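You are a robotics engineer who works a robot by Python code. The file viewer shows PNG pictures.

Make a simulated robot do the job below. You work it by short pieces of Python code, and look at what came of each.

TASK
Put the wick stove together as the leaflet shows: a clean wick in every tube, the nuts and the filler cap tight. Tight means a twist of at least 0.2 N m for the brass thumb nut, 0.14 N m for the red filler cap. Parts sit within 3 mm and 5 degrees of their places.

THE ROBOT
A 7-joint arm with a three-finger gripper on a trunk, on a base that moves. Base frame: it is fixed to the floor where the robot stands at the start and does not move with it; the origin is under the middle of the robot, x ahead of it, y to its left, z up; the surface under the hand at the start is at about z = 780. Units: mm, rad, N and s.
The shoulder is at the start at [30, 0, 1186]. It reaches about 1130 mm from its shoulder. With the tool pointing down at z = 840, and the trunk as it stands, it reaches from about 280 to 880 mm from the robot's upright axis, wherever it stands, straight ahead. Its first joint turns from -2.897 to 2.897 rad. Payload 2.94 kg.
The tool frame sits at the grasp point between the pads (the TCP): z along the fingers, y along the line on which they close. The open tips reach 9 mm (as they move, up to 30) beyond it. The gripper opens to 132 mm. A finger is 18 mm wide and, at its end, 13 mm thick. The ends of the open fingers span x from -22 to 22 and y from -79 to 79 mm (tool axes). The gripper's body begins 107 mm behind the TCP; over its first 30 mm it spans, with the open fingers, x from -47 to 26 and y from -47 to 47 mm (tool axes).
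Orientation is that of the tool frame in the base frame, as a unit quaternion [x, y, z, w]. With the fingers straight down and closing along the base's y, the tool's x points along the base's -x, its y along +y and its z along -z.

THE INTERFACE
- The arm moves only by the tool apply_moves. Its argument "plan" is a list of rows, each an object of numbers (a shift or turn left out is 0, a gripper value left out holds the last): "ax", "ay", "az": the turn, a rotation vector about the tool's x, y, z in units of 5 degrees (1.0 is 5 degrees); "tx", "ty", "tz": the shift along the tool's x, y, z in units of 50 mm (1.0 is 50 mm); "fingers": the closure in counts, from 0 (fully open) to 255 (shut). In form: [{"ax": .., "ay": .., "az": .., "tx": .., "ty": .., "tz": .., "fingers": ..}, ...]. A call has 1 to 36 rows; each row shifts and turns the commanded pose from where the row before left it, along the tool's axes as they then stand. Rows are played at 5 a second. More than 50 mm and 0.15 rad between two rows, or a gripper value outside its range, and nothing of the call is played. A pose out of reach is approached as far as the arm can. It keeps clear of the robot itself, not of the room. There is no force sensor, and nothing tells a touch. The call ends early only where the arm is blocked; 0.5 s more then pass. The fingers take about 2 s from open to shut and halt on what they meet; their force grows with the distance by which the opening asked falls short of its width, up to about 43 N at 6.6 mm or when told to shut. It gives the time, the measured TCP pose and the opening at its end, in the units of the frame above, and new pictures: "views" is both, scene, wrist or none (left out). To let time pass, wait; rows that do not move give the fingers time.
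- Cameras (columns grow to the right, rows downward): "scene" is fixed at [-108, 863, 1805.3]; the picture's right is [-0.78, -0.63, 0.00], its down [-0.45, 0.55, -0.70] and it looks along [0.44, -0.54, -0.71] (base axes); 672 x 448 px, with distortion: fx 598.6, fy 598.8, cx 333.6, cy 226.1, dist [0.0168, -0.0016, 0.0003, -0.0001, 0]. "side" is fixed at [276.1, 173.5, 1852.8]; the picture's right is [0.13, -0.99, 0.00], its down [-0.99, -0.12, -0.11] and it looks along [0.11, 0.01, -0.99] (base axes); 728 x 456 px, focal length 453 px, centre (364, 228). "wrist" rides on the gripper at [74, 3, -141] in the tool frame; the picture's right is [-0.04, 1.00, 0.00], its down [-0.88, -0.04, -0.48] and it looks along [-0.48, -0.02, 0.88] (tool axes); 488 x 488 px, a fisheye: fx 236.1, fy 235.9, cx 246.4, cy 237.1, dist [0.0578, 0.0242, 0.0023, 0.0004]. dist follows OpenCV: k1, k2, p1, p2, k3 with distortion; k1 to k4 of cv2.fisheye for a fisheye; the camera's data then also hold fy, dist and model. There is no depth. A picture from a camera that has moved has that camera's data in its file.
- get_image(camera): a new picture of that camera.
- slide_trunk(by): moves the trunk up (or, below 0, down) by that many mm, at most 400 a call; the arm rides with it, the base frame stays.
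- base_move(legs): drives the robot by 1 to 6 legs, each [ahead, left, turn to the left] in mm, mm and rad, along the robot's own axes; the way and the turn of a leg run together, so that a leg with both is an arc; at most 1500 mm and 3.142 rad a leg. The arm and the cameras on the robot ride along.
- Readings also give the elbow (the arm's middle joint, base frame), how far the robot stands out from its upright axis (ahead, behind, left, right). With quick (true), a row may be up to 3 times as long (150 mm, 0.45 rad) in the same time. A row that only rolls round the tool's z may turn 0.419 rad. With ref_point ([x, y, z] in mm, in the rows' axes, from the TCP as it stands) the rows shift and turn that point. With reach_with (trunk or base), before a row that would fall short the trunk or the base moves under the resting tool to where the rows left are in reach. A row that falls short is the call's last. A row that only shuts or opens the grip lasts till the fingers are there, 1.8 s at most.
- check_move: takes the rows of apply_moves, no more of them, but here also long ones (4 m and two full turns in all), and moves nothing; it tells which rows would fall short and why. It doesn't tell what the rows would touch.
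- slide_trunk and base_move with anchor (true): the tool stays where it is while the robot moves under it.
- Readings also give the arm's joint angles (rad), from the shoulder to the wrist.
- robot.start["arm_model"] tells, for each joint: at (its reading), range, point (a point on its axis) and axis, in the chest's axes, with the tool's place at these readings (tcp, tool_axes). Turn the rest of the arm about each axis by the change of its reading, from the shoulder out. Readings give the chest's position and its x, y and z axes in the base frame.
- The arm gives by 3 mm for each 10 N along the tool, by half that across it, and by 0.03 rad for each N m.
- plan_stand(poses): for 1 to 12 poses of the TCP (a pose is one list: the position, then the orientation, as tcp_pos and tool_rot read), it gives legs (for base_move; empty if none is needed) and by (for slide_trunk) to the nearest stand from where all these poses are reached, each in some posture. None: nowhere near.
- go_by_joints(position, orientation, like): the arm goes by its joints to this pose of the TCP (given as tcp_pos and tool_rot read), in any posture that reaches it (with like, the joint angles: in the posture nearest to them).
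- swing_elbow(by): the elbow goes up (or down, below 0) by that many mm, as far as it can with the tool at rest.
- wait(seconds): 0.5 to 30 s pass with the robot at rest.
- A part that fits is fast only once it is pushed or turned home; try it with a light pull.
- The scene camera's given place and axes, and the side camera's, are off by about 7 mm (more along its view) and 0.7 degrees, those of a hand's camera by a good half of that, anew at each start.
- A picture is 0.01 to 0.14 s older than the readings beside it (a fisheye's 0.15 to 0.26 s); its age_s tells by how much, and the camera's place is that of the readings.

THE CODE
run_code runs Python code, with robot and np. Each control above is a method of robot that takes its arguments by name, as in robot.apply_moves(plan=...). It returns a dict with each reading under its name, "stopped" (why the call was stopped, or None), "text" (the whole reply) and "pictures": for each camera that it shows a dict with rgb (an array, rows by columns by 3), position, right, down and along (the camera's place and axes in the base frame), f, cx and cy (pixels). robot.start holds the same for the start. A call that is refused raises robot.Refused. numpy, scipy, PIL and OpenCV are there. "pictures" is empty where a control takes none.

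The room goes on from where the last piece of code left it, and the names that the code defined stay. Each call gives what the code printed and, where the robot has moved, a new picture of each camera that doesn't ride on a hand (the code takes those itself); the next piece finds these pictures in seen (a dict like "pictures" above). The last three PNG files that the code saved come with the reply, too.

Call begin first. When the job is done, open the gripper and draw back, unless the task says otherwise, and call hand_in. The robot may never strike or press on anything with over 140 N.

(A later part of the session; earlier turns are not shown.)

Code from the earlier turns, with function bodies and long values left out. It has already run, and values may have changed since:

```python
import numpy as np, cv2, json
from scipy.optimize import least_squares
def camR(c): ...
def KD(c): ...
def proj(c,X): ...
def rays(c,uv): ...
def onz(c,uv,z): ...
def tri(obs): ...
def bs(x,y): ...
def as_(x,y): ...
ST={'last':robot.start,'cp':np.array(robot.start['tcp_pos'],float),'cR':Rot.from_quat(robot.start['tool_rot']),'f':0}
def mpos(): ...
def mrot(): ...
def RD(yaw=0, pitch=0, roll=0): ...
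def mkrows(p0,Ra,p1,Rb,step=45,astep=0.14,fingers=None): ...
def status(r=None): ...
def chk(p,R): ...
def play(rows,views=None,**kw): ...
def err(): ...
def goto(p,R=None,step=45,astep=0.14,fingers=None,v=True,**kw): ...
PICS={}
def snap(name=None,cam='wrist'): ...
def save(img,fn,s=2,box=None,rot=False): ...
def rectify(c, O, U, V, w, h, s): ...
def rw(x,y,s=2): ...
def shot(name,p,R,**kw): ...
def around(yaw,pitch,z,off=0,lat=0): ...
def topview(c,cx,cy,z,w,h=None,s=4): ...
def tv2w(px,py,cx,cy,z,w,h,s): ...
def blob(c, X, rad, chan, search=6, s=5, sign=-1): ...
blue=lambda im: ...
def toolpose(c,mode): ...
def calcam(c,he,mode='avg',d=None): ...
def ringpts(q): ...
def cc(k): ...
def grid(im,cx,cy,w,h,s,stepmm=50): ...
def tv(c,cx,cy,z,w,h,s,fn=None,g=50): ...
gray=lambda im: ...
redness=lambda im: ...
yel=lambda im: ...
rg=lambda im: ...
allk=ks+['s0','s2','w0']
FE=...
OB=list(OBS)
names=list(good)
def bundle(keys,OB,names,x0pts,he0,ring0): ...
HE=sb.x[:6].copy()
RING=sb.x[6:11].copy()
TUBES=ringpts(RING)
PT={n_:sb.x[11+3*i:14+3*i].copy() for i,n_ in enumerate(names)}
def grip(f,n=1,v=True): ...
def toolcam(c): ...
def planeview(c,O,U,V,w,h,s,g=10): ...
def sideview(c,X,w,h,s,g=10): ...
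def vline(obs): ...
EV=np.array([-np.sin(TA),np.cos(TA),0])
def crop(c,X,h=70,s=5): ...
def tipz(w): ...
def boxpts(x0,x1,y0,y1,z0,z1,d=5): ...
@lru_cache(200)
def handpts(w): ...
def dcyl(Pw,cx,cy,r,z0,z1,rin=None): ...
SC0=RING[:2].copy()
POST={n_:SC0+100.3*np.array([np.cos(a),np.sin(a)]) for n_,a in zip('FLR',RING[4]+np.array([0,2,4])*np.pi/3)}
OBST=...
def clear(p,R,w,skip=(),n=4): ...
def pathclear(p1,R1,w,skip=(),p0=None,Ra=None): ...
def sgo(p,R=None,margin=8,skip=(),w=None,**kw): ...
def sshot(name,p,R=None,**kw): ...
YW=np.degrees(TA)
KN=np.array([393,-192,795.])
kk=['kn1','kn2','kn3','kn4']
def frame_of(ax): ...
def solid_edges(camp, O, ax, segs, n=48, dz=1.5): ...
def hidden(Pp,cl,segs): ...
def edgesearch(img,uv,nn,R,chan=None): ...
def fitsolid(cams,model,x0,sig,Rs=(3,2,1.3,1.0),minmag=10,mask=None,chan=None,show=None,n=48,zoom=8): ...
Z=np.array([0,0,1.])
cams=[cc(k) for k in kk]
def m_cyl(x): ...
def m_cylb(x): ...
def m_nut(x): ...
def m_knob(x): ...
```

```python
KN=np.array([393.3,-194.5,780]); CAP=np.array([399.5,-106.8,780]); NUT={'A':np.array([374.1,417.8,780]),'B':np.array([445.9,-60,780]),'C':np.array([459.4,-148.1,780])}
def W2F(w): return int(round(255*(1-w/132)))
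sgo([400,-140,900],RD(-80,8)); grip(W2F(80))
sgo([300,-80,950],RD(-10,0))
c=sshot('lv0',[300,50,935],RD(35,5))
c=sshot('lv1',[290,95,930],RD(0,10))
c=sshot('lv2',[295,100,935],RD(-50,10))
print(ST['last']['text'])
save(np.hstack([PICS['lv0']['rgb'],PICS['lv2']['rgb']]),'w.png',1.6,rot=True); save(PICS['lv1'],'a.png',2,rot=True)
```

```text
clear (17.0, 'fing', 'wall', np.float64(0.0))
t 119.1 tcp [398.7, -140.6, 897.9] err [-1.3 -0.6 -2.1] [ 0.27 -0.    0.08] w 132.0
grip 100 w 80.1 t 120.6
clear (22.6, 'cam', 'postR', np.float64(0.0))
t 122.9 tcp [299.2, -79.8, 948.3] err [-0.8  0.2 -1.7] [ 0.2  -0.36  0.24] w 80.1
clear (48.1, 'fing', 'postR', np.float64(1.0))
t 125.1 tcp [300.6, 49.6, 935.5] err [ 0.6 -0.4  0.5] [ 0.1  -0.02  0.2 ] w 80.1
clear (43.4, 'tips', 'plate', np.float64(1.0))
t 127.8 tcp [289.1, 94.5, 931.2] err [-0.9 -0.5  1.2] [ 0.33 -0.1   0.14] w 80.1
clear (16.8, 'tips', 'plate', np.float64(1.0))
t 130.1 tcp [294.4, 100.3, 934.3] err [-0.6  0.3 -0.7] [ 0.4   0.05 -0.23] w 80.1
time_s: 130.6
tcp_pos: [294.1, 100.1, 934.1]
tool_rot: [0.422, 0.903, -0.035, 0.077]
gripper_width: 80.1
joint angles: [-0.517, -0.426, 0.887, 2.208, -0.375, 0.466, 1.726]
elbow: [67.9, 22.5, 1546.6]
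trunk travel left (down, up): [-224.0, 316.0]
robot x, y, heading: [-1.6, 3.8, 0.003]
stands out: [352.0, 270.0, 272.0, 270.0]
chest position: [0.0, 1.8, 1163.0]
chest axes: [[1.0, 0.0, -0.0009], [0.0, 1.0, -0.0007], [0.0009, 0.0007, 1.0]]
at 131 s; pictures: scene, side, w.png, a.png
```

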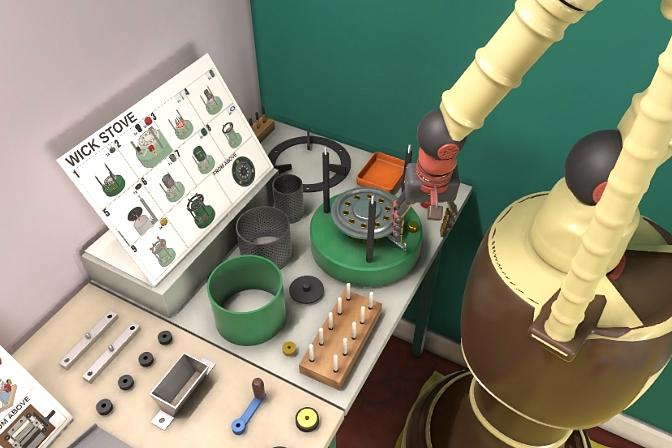

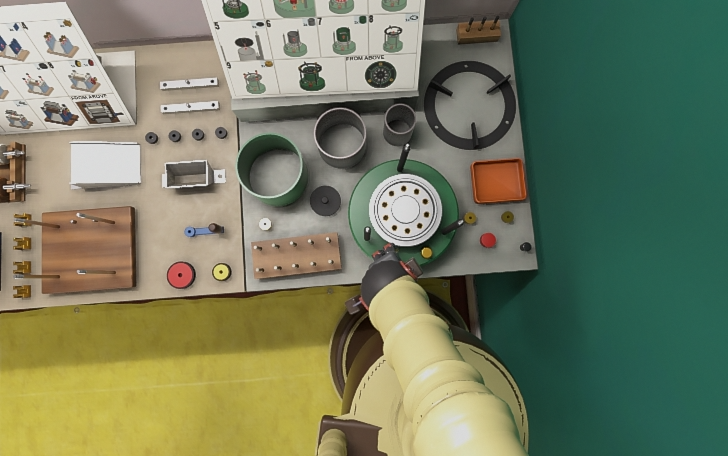

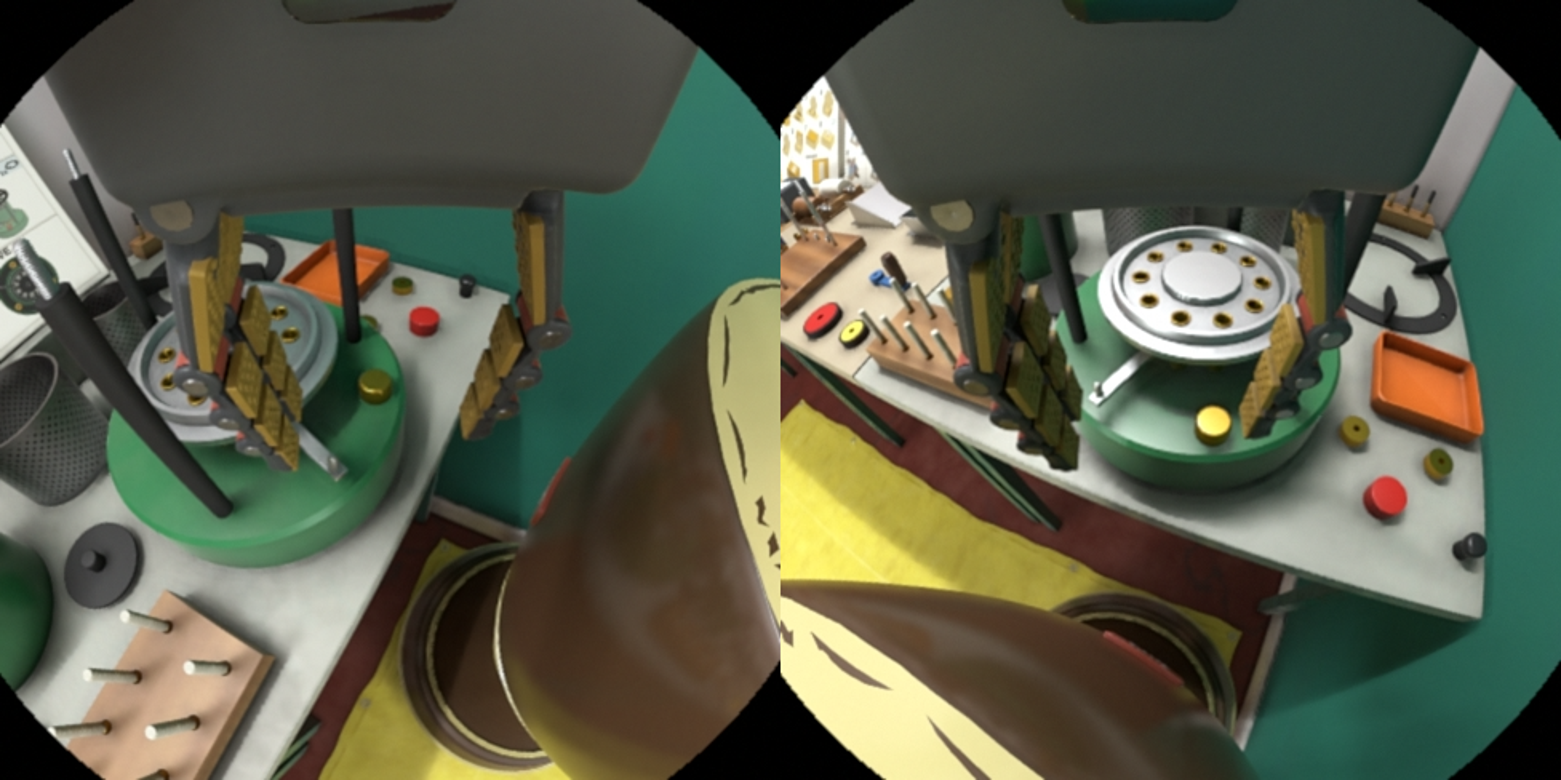

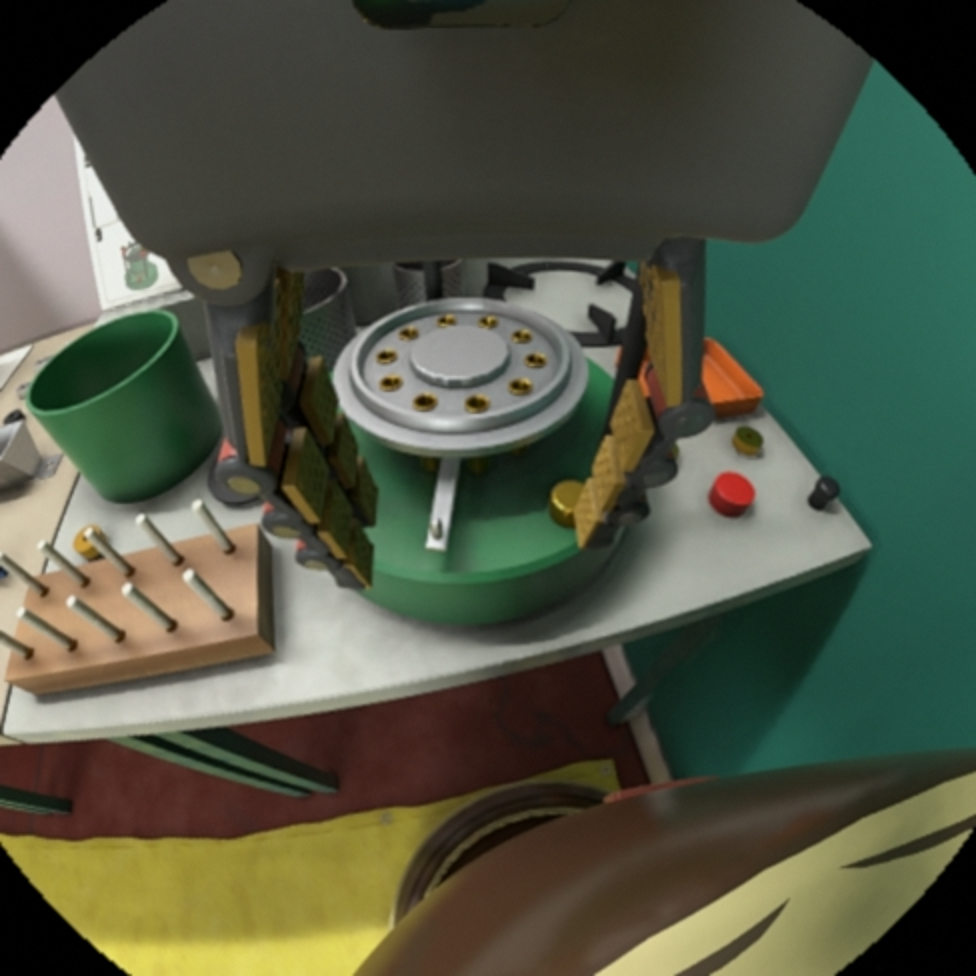

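```python
def rw2(x,y,s=1.6,W=976): # from hstacked, rotated pair
    X=W-1-((x+.5)/s-.5); Y=487-((y+.5)/s-.5); return (X%488,Y)
X,e=tri([(cc('lv1'),rw(438,523)),(cc('lv2'),rw2(1098,385)),(cc('wk0'),rw(941,553)),(cc('wk1'),rw(486,267))]); print(X,e)
X,e=tri([(cc('lv1'),rw(437,536)),(cc('lv2'),rw2(1100,396)),(cc('wk0'),rw(928,560)),(cc('wk1'),rw(486,282))]); print(X,e)
PIN=X.copy()
pk=['lv0','lv1','lv2','wk0','wk1','s0']
save(np.hstack([sideview(cc(k),PIN+[0,0,5],30,50,9,g=5) for k in pk]),'a.png',1)
save(np.hstack([tv(cc(k),PIN[0],PIN[1],PIN[2],30,50,9,g=5) for k in ['lv0','lv1','lv2','k0','k9','k13']]),'b.png',1)
def fmask(c,W,uv):
    # hide points whose line of sight passes through the hand
    Rt=c['tR']; p=c['tp']; Q=(W-p)@Rt; cam=(c['position']-p)@Rt; w=c['w']; t=tipz(w); h=w/2
    s=np.linspace(0.02,1,120); L=cam+(Q-cam)[:,None]*s[None,:,None]; x,y,z=L[...,0],L[...,1],L[...,2]
    th=np.where(z>t-22,14,24)
    m=((abs(x)<23.5)&(y>h-1)&(y<h+th)&(z<t+1)&(z>t-92))|((abs(x)<10.5)&(y<-h+1)&(y>-h-th)&(z<t+1)&(z>t-92))|((abs(x)<28)&(abs(y)<49)&(z<-104))
    yy=(h+13)+(36-h-13)*((t-80)-z)/((t-80)+110); pr=(z<t-75)&(z>-110)&(abs(abs(y)-yy)<14)&(abs(x)<np.where(y>0,28,12))
    return ~(m|pr).any(1)
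print('fill',fitsolid([cc(k) for k in ['lv0','lv2','k9','s2']],m_cylb,[347.7,41.8,11.5,843,857],[5,5,3,5,5],show='w.png',mask=fmask))
```

```text
[325.73 108.13 883.49] [10.327007808132956, 35.02959019852769, 10.23661422345177, 7.57875935328427]
[326.09 108.71 872.44] [10.549607276421066, 34.51547205482672, 8.69319144123353, 8.398466622626083]
fill (array([348.49,  42.03,  11.06, 841.55, 857.69]), array([0.07, 0.07, 0.05, 0.3 , 0.15]), 0.33730488210312287)
at 131 s; pictures: a.png, b.png, w.png
```

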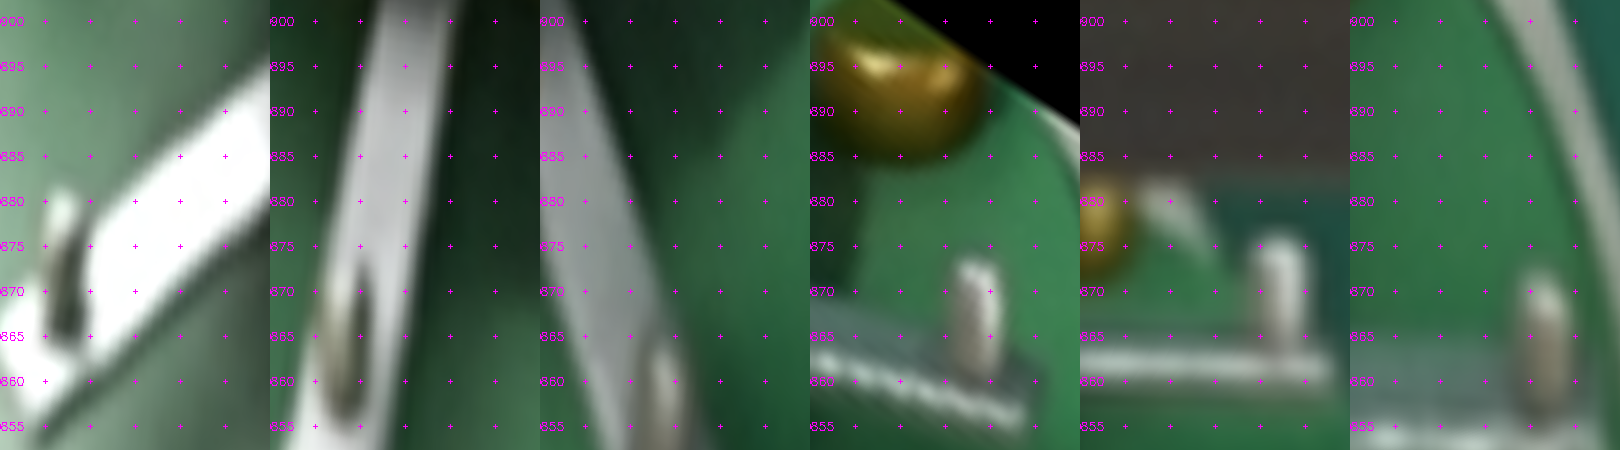

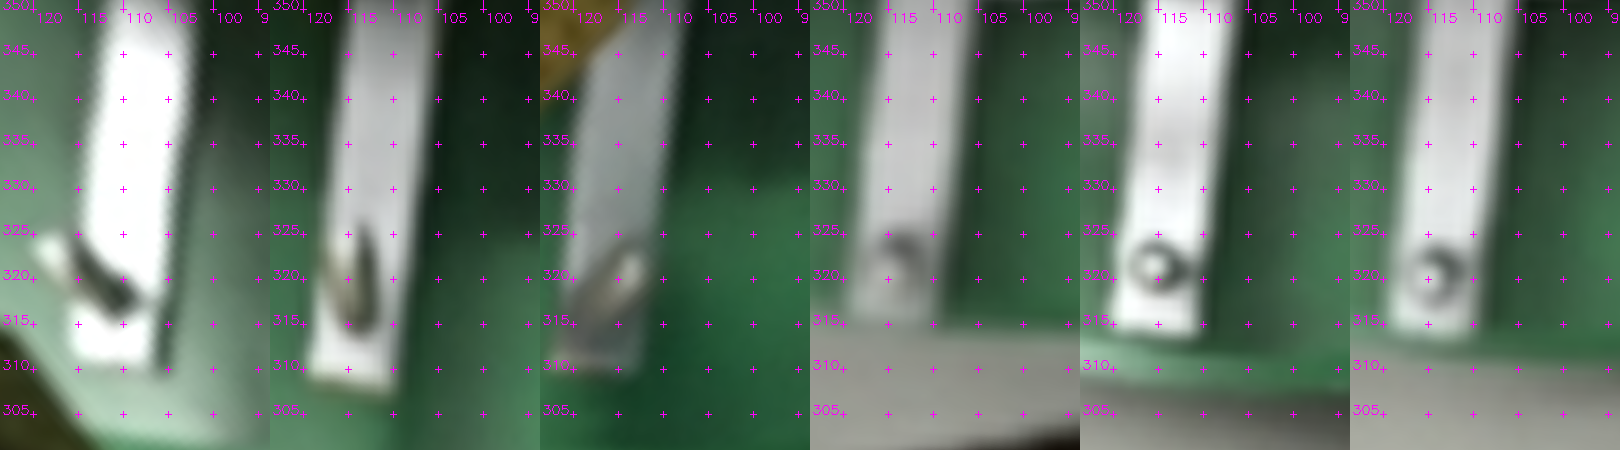

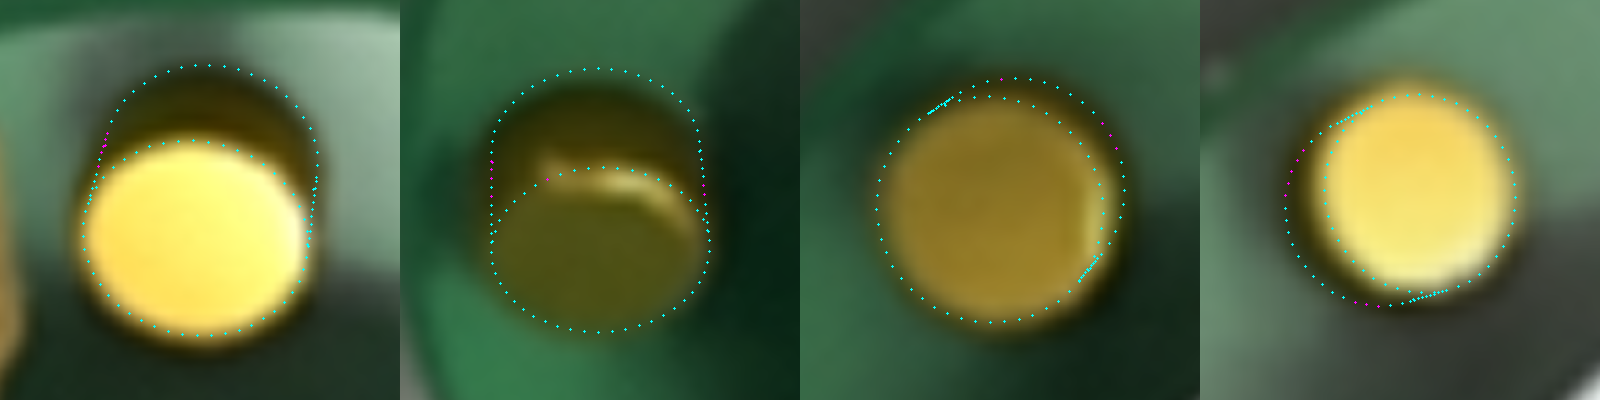

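```python
PIN=np.array([321,114.3,862.]); FILL=np.array([348.2,42,857.5])
OBST['lever']=(321,114.3,6,858,876)
sgo([330,100,960],RD(YW,0))
grip(W2F(110))
c=sshot('b0',[400,95,945],RD(YW,0),margin=5)
sgo([432,101,945],margin=5)
sgo([432,101,1070]); sgo([432,101,1070],RD(YW+120,0))
c=sshot('b1',[442,85,945],RD(YW+120,0),margin=5)
sgo([432,101,1070],margin=5); sgo([432,101,1070],RD(YW,0)); sgo([432,101,1070],RD(YW-120,0))
c=sshot('b2',[442,118,945],RD(YW-120,0),margin=5)
save(np.hstack([PICS[k]['rgb'][60:330,110:380] for k in['b0','b1','b2']]),'a.png',2.2)
save(PICS['b0'],'b.png',7,box=(160,110,330,270))
```

```text
clear (13.1, 'fing', 'postL', np.float64(0.73))
t 132.8 tcp [329.5, 99.9, 957.9] err [-0.5 -0.1 -2.1] [0.57 0.06 0.15] w 80.1
grip 42 w 109.9 t 134.5
Traceback (most recent call last):
  File "code29", line 6, in <module>
    c=sshot('b0',[400,95,945],RD(YW,0),margin=5)
  File "code23", line 51, in sshot
    sgo(p,R,**kw); ST['last']=robot.wait(seconds=0.5); return snap(name)
    ~~~^^^^^^^^^^
  File "code23", line 47, in sgo
    if pc[0]<margin: raise RuntimeError('too close %s'%(pc,))
                     ^^^^^^^^^^^^^^^^^^^^^^^^^^^^^^^^^^^^^^^^
RuntimeError: too close (-6.2, 'fing', 'postL', np.float64(0.33))
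at 135 s; pictures: scene, side
```

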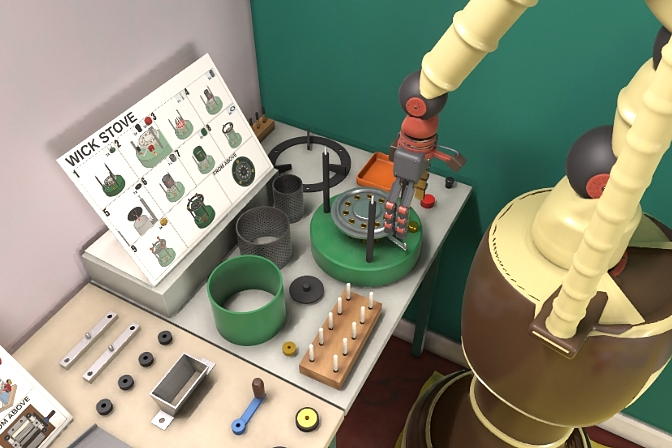

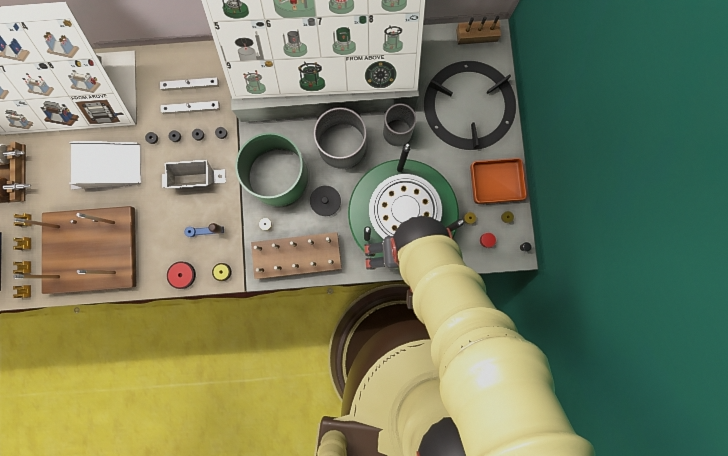

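```python
print(clear(ST['cp'],ST['cR'],110))
def sgrip(w,margin=4,skip=(),n=1):
    w0=ST['last']['gripper_width']
    pc=min(clear(ST['cp'],ST['cR'],x,skip,1)[0] for x in np.linspace(w0,w,5))
    if pc[0]<margin: raise RuntimeError('too close %s'%(pc,))
    return grip(W2F(w),n)
grip(W2F(80))
S3=np.array([*SC0,0])
def pol(a,r,z): return S3+[r*np.cos(np.radians(a)),r*np.sin(np.radians(a)),z]
sgo(pol(YW+180,100,960))
sgo(pol(YW+180,0,945)); sgrip(110)
c=sshot('b0',pol(YW,15,940),RD(YW,0),margin=5)
sgo([432,101,1070],margin=5); sgo([432,101,1070],RD(YW+120,0))
sgo(pol(YW+120,15,1070))
c=sshot('b1',pol(YW+120,15,940),RD(YW+120,0),margin=5)
sgo([432,101,1070],margin=5); sgo([432,101,1070],RD(YW,0)); sgo(pol(YW-120,15,1070),RD(YW-120,0))
c=sshot('b2',pol(YW-120,15,940),RD(YW-120,0),margin=5)
save(np.hstack([PICS[k]['rgb'][60:330,110:380] for k in['b0','b1','b2']]),'a.png',2.2)
save(PICS['b0'],'b.png',6,box=(140,110,350,290))
```

```text
[(16.4, 'fing', 'postL'), (20.3, 'fing', 'studL'), (20.3, 'tips', 'postL'), (40.1, 'fing', 'postR')]
grip 100 w 80.2 t 135.7
clear (16.7, 'fing', 'postL', np.float64(0.0))
t 136.4 tcp [333.6, 80.8, 959.9] err [-0.24 -1.13 -0.1 ] [0.56 0.17 0.15] w 80.2
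clear (15.2, 'fing', 'postL', np.float64(0.22))
t 137.4 tcp [431.4, 100.7, 945.6] err [-0.57 -0.48  0.6 ] [0.31 0.38 0.04] w 80.2
grip 42 w 109.9 t 138.5
clear (18.2, 'fing', 'postL', np.float64(0.0))
t 139.3 tcp [445.8, 103.9, 940.7] err [-0.89 -0.17  0.7 ] [ 0.25 -0.21  0.04] w 109.9
clear (25.8, 'tips', 'plate', np.float64(0.0))
t 140.9 tcp [431.9, 102.2, 1070.2] err [-0.1  1.2  0.2] [ 0.27 -0.43  0.04] w 109.9
clear (33.5, 'tips', 'studL', np.float64(0.1))
t 144.3 tcp [432.2, 100.0, 1070.4] err [ 0.2 -1.   0.4] [ 0.46 -0.09  0.33] w 109.9
clear (37.4, 'tips', 'studR', np.float64(0.0))
t 144.8 tcp [422.4, 112.3, 1069.8] err [ 0.29 -0.19 -0.2 ] [ 0.21 -0.09 -0.03] w 109.9
clear (25.8, 'tips', 'plate', np.float64(1.0))
t 145.9 tcp [422.4, 112.5, 941.5] err [0.29 0.01 1.5 ] [ 0.46 -0.09  0.13] w 109.9
clear (25.8, 'tips', 'plate', np.float64(0.0))
t 147.5 tcp [432.0, 99.9, 1069.0] err [-0.  -1.1 -1. ] [ 0.52 -0.24  0.08] w 109.9
clear (33.5, 'tips', 'studL', np.float64(0.9))
t 150.9 tcp [432.4, 99.9, 1070.2] err [ 0.4 -1.1  0.2] [ 0.14 -0.22 -0.19] w 109.9
clear (31.9, 'tips', 'studR', np.float64(0.33))
t 154.2 tcp [428.6, 86.7, 1069.7] err [ 1.49 -0.29 -0.3 ] [ 0.32 -0.05 -0.22] w 109.9
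clear (25.8, 'tips', 'plate', np.float64(1.0))
t 155.2 tcp [426.8, 87.3, 938.4] err [-0.31  0.31 -1.6 ] [ 0.12  0.23 -0.06] w 109.9
at 156 s; pictures: scene, side, a.png, b.png
```

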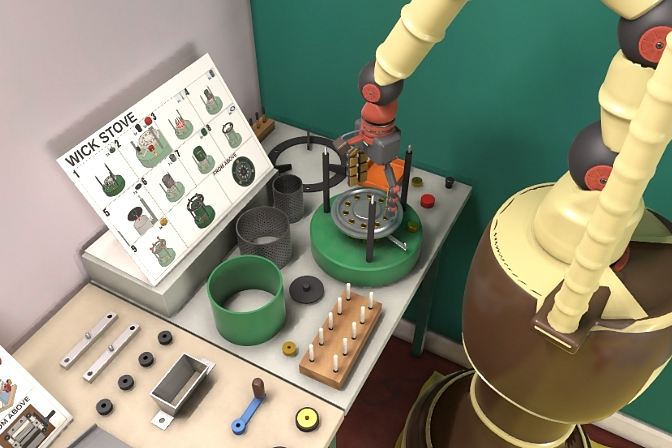

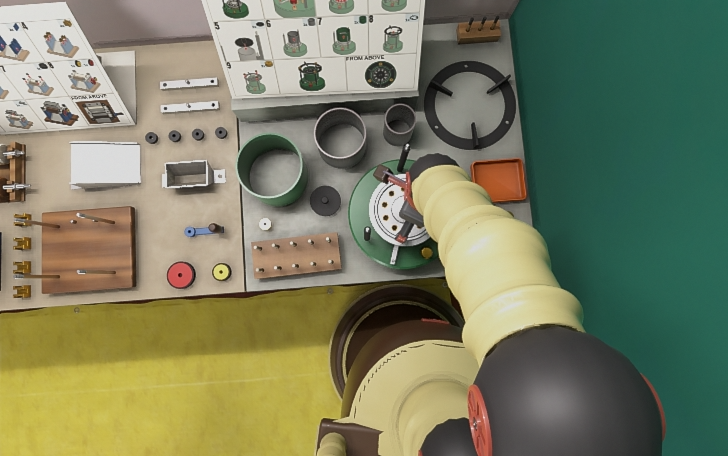

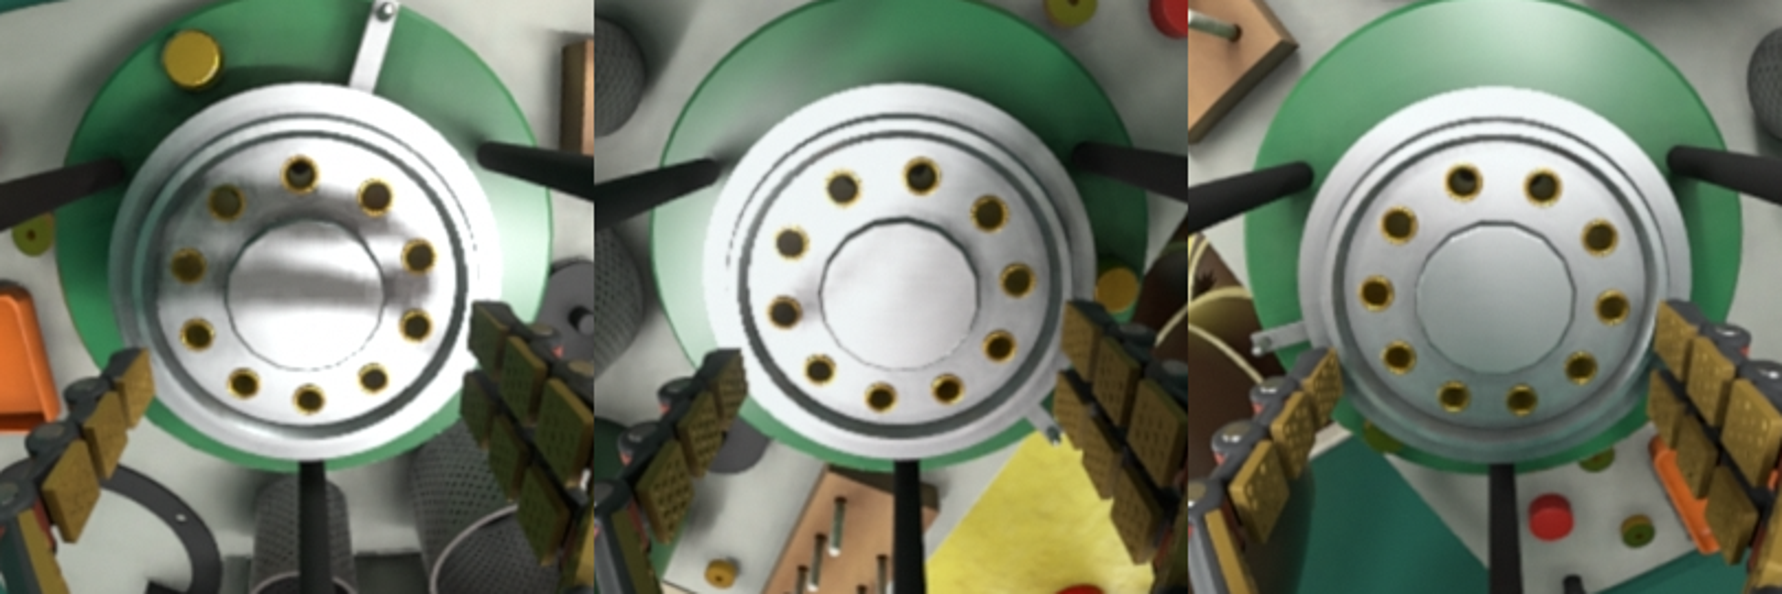

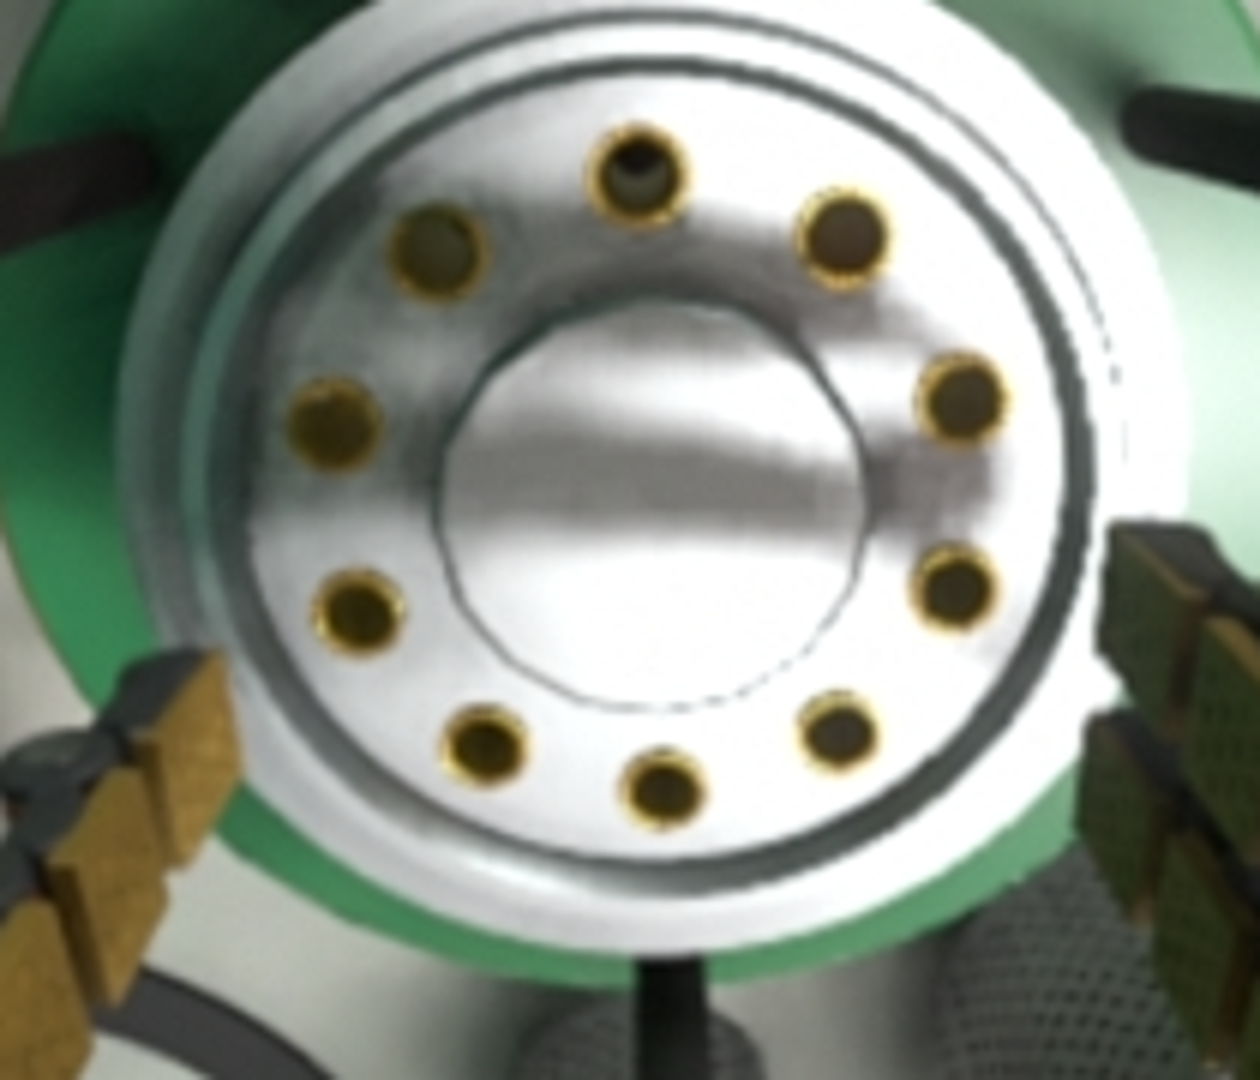

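```python
def visible(c,X,rad):
    a=np.linspace(0,2*np.pi,12,endpoint=False); W=X+np.c_[rad*np.cos(a),rad*np.sin(a),0*a]; uv=proj(c,W)
    ok=fmask(c,W,uv).all() and (np.hypot(*(uv-[246,237]).T)<270).all() and (uv>4).all() and (uv<483).all()
    if not ok: return False
    s=np.linspace(0.01,1,150); L=(W[:,None]+(c['position']-W)[:,None]*s[None,:,None]).reshape(-1,3)
    return all(dcyl(L,*p,7.5,840,1031).min()>0 for p in POST.values())
newk=['b0','b1','b2','lv0','lv1','lv2','wk0','wk1','wk2','kn1','kn2','kn3','kn4']
OB2=list(OB)
for k in newk:
    c=cc(k); got=[]
    if k[:2]!='kn' and k[:2]!='wk':
        for i in range(10):
            if visible(c,TUBES[i],10):
                uv,W,sc_,rr=blob(c,TUBES[i],6,blue,search=3); OB2.append((k,'t%d'%i,uv)); got.append((i,(W-TUBES[i])[:2].round(1).tolist()))
    for n_,X in [('cap',PT['cap']),('nutA',[374.1,417.8,796]),('nutB',[445.9,-60,796]),('nutC',[459.4,-148.1,796])]:
        X=np.array(X,float)
        if visible(c,X,16) and (k[:2]=='kn' and n_!='nutA' or k[:2]=='wk' and n_=='nutA' or k in('lv1','lv2') and n_=='cap'):
            _,rad,ch,sg,se=FE[n_]; uv,W,sc_,rr=blob(c,X,rad,ch,search=3,sign=sg); OB2.append((k,n_,uv)); got.append((n_,(W-X)[:2].round(1).tolist()))
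    print(k,got)
allk2=allk+newk
sb,sdv=bundle(allk2,OB2,names,[PT[n] for n in names],HE,RING)
print('he',sb.x[:6],sdv[:6]); print('ring',sb.x[6:11],np.degrees(sb.x[10]),sdv[6:11]); print(np.sqrt(np.mean(sb.fun**2)))
for i,n_ in enumerate(names): print(n_,sb.x[11+3*i:14+3*i],sdv[11+3*i:14+3*i])
D=sb.x[11+3*len(names):].reshape(-1,6); print(D[len(allk):])
```

```text
b0 [(0, [0.1, 0.3]), (1, [0.2, 0.4]), (2, [0.0, 0.5]), (3, [-0.2, 0.4]), (4, [-0.0, 0.5]), (5, [-0.3, 0.5]), (6, [-0.1, 0.3]), (7, [0.3, 0.4]), (8, [0.2, 0.4]), (9, [-0.0, 0.5])]
b1 [(0, [-0.5, 0.8]), (1, [-0.2, 0.7]), (2, [-0.0, 0.6]), (3, [0.0, 0.7]), (4, [0.0, 0.6]), (5, [0.1, 0.7]), (6, [0.0, 0.7]), (7, [0.1, 0.6]), (8, [-0.0, 0.6]), (9, [-0.3, 0.7])]
b2 [(0, [0.2, 0.1]), (1, [0.2, -0.1]), (2, [0.3, -0.3]), (3, [0.4, -0.2]), (4, [0.5, 0.0]), (5, [0.4, 0.0]), (6, [0.4, 0.3]), (7, [0.4, 0.3]), (8, [0.3, 0.3]), (9, [0.1, 0.0])]
lv0 [(2, [0.1, 0.2]), (3, [0.6, 0.2]), (4, [0.4, 0.1]), (5, [0.5, 0.3]), (6, [0.2, 0.2]), (7, [0.3, 0.2]), (9, [0.4, 0.0])]
lv1 [(0, [2.3, 0.5]), (1, [1.6, 0.4]), (2, [1.5, 0.6]), (3, [0.7, 0.5]), (4, [0.6, 0.5]), (5, [0.6, 0.3]), (6, [0.6, 0.1]), (7, [1.1, 0.1]), (8, [1.2, -0.1]), (9, [0.7, -0.0]), ('cap', [3.1, -2.3])]
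lv2 [('cap', [1.8, -2.4])]
wk0 [('nutA', [1.3, 1.4])]
wk1 [('nutA', [-0.6, 0.3])]
wk2 [('nutA', [0.3, -0.1])]
kn1 [('cap', [0.3, -0.0]), ('nutB', [0.2, 0.6]), ('nutC', [-0.2, 0.9])]
kn2 [('cap', [3.4, 0.3]), ('nutC', [0.6, -0.3])]
kn3 [('cap', [-0.2, -0.6]), ('nutB', [0.4, -0.1]), ('nutC', [-0.3, 0.1])]
kn4 [('cap', [-1.1, -0.5]), ('nutB', [0.8, -0.5]), ('nutC', [-0.1, -0.4])]
he [ 3.96 -2.47 -3.65 -0.29 -2.09 -4.05] [0.2  0.17 0.64 0.53 0.6  0.88]
ring [431.9  101.2  893.28  46.1    0.2 ] 11.322144165595535 [0.12 0.13 0.64 0.05 0.  ]
0.7051435061000801
cap [ 399.71 -106.33  795.66] [0.21 0.25 0.76]
nutA [374.59 418.82 794.68] [0.31 0.4  0.85]
nutB [446.5  -59.75 795.92] [0.21 0.22 0.82]
nutC [ 459.36 -147.82  795.81] [0.29 0.34 0.84]
h0 [662.16  39.86 781.01] [0.57 0.31 1.1 ]
h1 [ 693.75 -130.09  782.7 ] [0.78 0.62 1.29]
h2 [826.25 -17.22 781.69] [1.17 0.49 1.34]
fill [347.67  41.84 856.79] [0.19 0.18 0.87]
[[ 0.25 -0.31 -0.23  0.33  0.17  0.18]
 [-0.06 -0.54  0.52 -1.16  0.19 -0.36]
 [-0.33  0.05  0.93 -0.78 -0.08 -0.11]
 [-0.18 -0.1   0.09  0.01 -0.25  0.84]
 [ 0.75 -0.37 -0.39  0.14  3.19  1.04]
 [-0.02  0.06 -0.08  0.26  0.12  0.01]
 [-0.77 -0.41 -0.35 -0.69  0.75  0.28]
 [ 0.61  0.63 -0.03  0.56 -0.56 -0.03]
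 [-0.18  0.34  0.08  0.4   0.17  0.19]
 [ 0.15 -0.37 -0.06 -0.23 -0.15 -1.39]
 [-0.88  0.39 -0.3   0.06  0.32  0.66]
 [ 0.26  0.22 -0.2   0.01 -0.16 -0.43]
 [-0.1   0.44 -0.07  0.42  0.23  0.68]]
at 156 s; pictures: none, as the robot has not moved
```

```python
HE=sb.x[:6].copy(); RING=sb.x[6:11].copy(); TUBES=ringpts(RING); SC0=RING[:2].copy(); S3=np.array([*SC0,0])
PT={n_:sb.x[11+3*i:14+3*i].copy() for i,n_ in enumerate(names)}
DC={k:d for k,d in zip(allk2,D)}
def cc(k): return calcam(PICS[k],HE,d=DC.get(k)) if isinstance(k,str) else calcam(k,HE)
def m_plate(x): return S3,Z,[dict(r=x[0],z0=x[1],z1=x[2],e='tb'),dict(r=x[3],rin=x[4],hollow=True,z0=x[2],z1=x[5],e='tibj'),dict(r=x[6],z0=x[2],z1=x[7],e='tb')]
cams=[cc(k) for k in['b0','b1','lv0','lv1','k9','s0','wk0','k10']]
print(fitsolid(cams,m_plate,[78,885,891,66,61,897,29.5,897],[3]*8,mask=fmask,show='a.png',n=72,Rs=(2,1.3,1)))
def m_tank(x): return np.array([x[0],x[1],0]),Z,[dict(r=x[2],z0=x[3],z1=x[4],e='t')]
print(fitsolid([cc(k) for k in['b0','b1','b2','k2','k9','k6']],m_tank,[*SC0,123,780,838],[3]*5,mask=fmask,n=72))
def m_pin(x): return np.array([x[0],x[1],0]),Z,[dict(r=x[2],z0=x[3],z1=x[4],e='s',ns=8)]
print(fitsolid([cc(k) for k in['lv0','lv1','lv2','wk0','wk1','s0','b1','b2']],m_pin,[321,114.3,2.8,864,873],[3,3,1,.01,.01],mask=fmask,show='b.png',Rs=(1.5,1,1),minmag=5))
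save(np.hstack([sideview(cc(k),[321,114.3,868],30,40,9,g=5) for k in pk]),'w.png',1)
```

```text
(array([ 78.4 , 886.73, 892.49,  65.74,  61.92, 900.31,  28.93, 898.37]), array([0.03, 0.11, 0.06, 0.03, 0.02, 0.05, 0.03, 0.08]), 0.24032322560492403)
(array([431.97, 101.05, 125.18, 780.  , 840.8 ]), array([0.05, 0.05, 0.08, 3.  , 0.21]), 0.1369322553558268)
(array([320.32, 114.24,   2.49, 864.  , 873.  ]), array([0.1 , 0.09, 0.06, 0.01, 0.01]), 0.2022371440381926)
at 156 s; pictures: a.png, b.png, w.png
```

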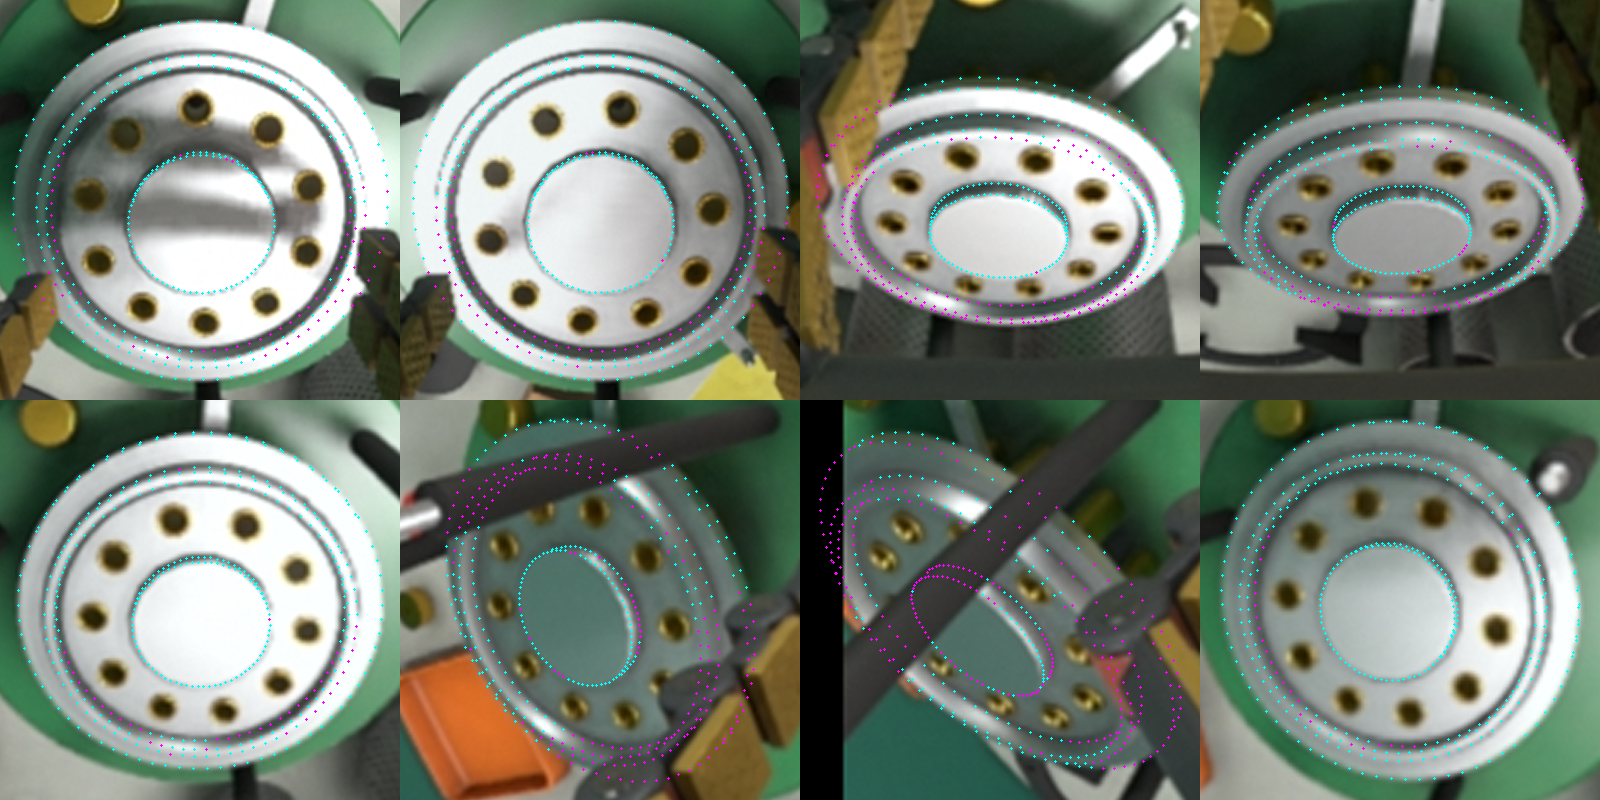

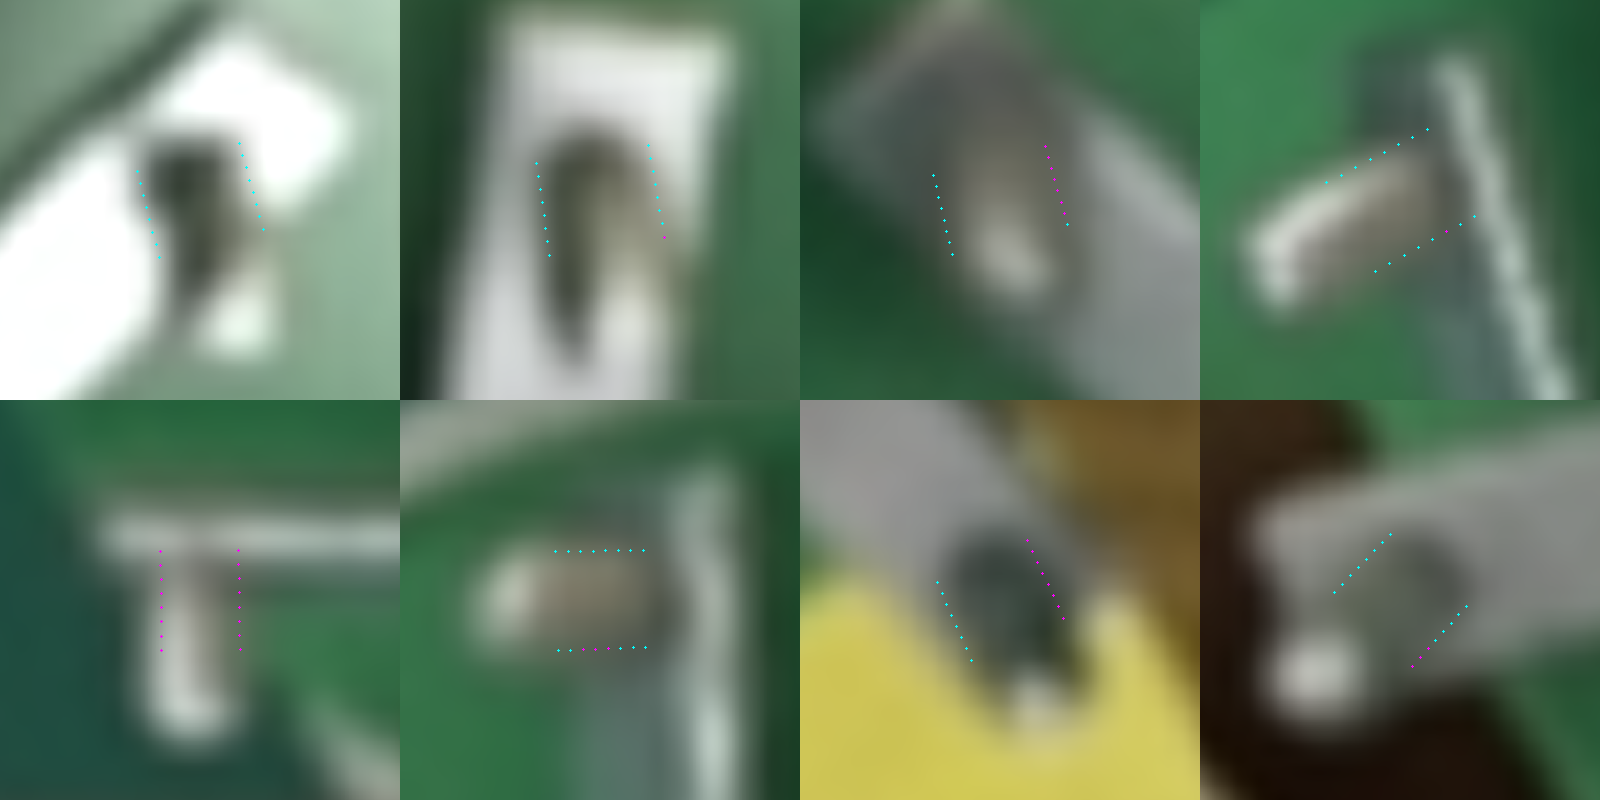

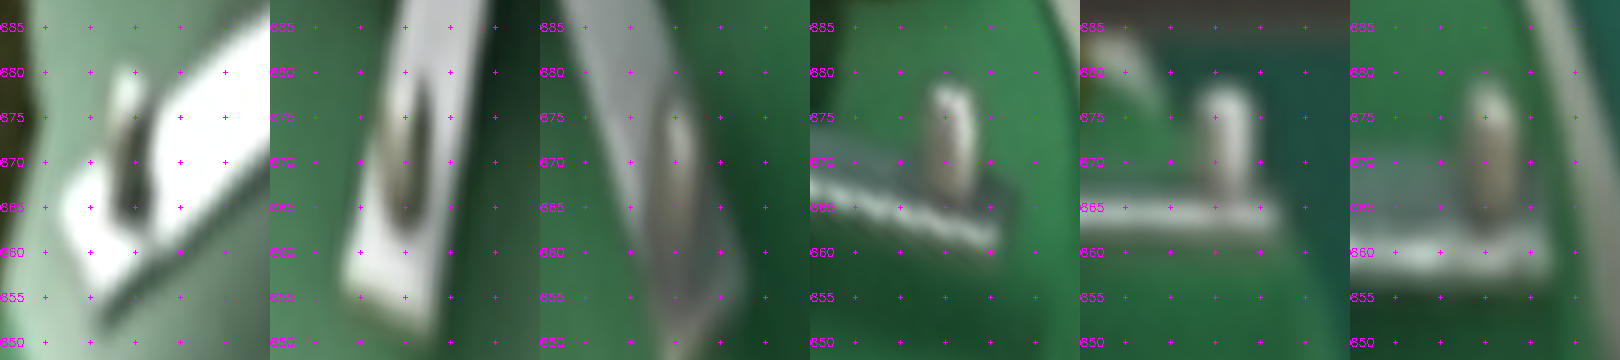

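```python
PIN=np.array([320.3,114.25,866.]); FILL=np.array([347.9,41.9,857.3])
OBST['plate']=(*SC0,79,886,893); OBST['rim']=(*SC0,66,892,900.5,61); OBST['boss']=(*SC0,29.5,892,898.5); OBST['tank']=(*SC0,125,780,842); OBST['lever']=(320.3,114.25,6,862,879)
def at(X,R,t): return np.array(X,float)-R.apply(t)
sgo([432,101,1070],margin=5,v=False); grip(W2F(48))
Rk=RD(YW-90,12)
sgo([400,-140,1075],Rk)
pk_=at(KN+[0,0,22],Rk,[0,0,18]); print(pk_,clear(pk_,Rk,48),clear(pk_,Rk,20))
sgo(pk_+[0,0,200]+EV*10,Rk)
c=sshot('kg0',pk_+[0,0,35],Rk)
print(fitsolid([cc('kg0')],lambda x:m_knob([x[0],x[1],8.4,781,798,10.6,803.7]),KN[:2],[3,3],mask=fmask,show='b.png'))
save(c,'a.png',2,rot=True); print(ST['last']['text'])
```

```text
grip 162 w 48.3 t 158.2
clear (10.7, 'tips', 'studR', np.float64(0.43))
t 159.9 tcp [400.7, -140.9, 1073.6] err [ 0.7 -0.9 -1.4] [ 0.75 -0.06  0.09] w 48.3
[ 392.58 -190.83  819.61] [(6.2, 'tips', 'table'), (11.5, 'tips', 'wall'), (13.1, 'fing', 'wall'), (16.4, 'palm', 'wall')] [(6.3, 'tips', 'table'), (11.5, 'tips', 'wall'), (13.2, 'fing', 'wall'), (16.4, 'palm', 'wall')]
clear (21.5, 'tips', 'wall', np.float64(1.0))
t 160.9 tcp [391.6, -182.6, 1017.5] err [ 0.95 -1.59 -2.11] [ 0.35 -0.02  0.08] w 48.3
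clear (11.5, 'tips', 'wall', np.float64(1.0))
t 162.8 tcp [394.6, -189.9, 851.3] err [ 2.02  0.93 -3.31] [ 0.35 -0.02  0.08] w 48.3
(array([ 393.81, -193.38]), array([0.05, 0.07]), 0.16514263730624695)
time_s: 163.3
tcp_pos: [394.5, -190.0, 851.3]
tool_rot: [0.632, 0.769, -0.064, 0.079]
gripper_width: 48.3
joint angles: [0.372, 0.0, 1.002, 1.827, -0.712, 0.262, 1.689]
elbow: [224.7, -76.3, 1489.7]
trunk travel left (down, up): [-248.0, 292.0]
robot x, y, heading: [-1.6, 3.8, 0.003]
stands out: [443.0, 270.0, 271.0, 270.0]
chest position: [1.8, -0.1, 1185.5]
chest axes: [[1.0, 0.0, -0.0016], [0.0, 1.0, 0.0001], [0.0016, -0.0001, 1.0]]
at 163 s; pictures: scene, side, b.png, a.png
```

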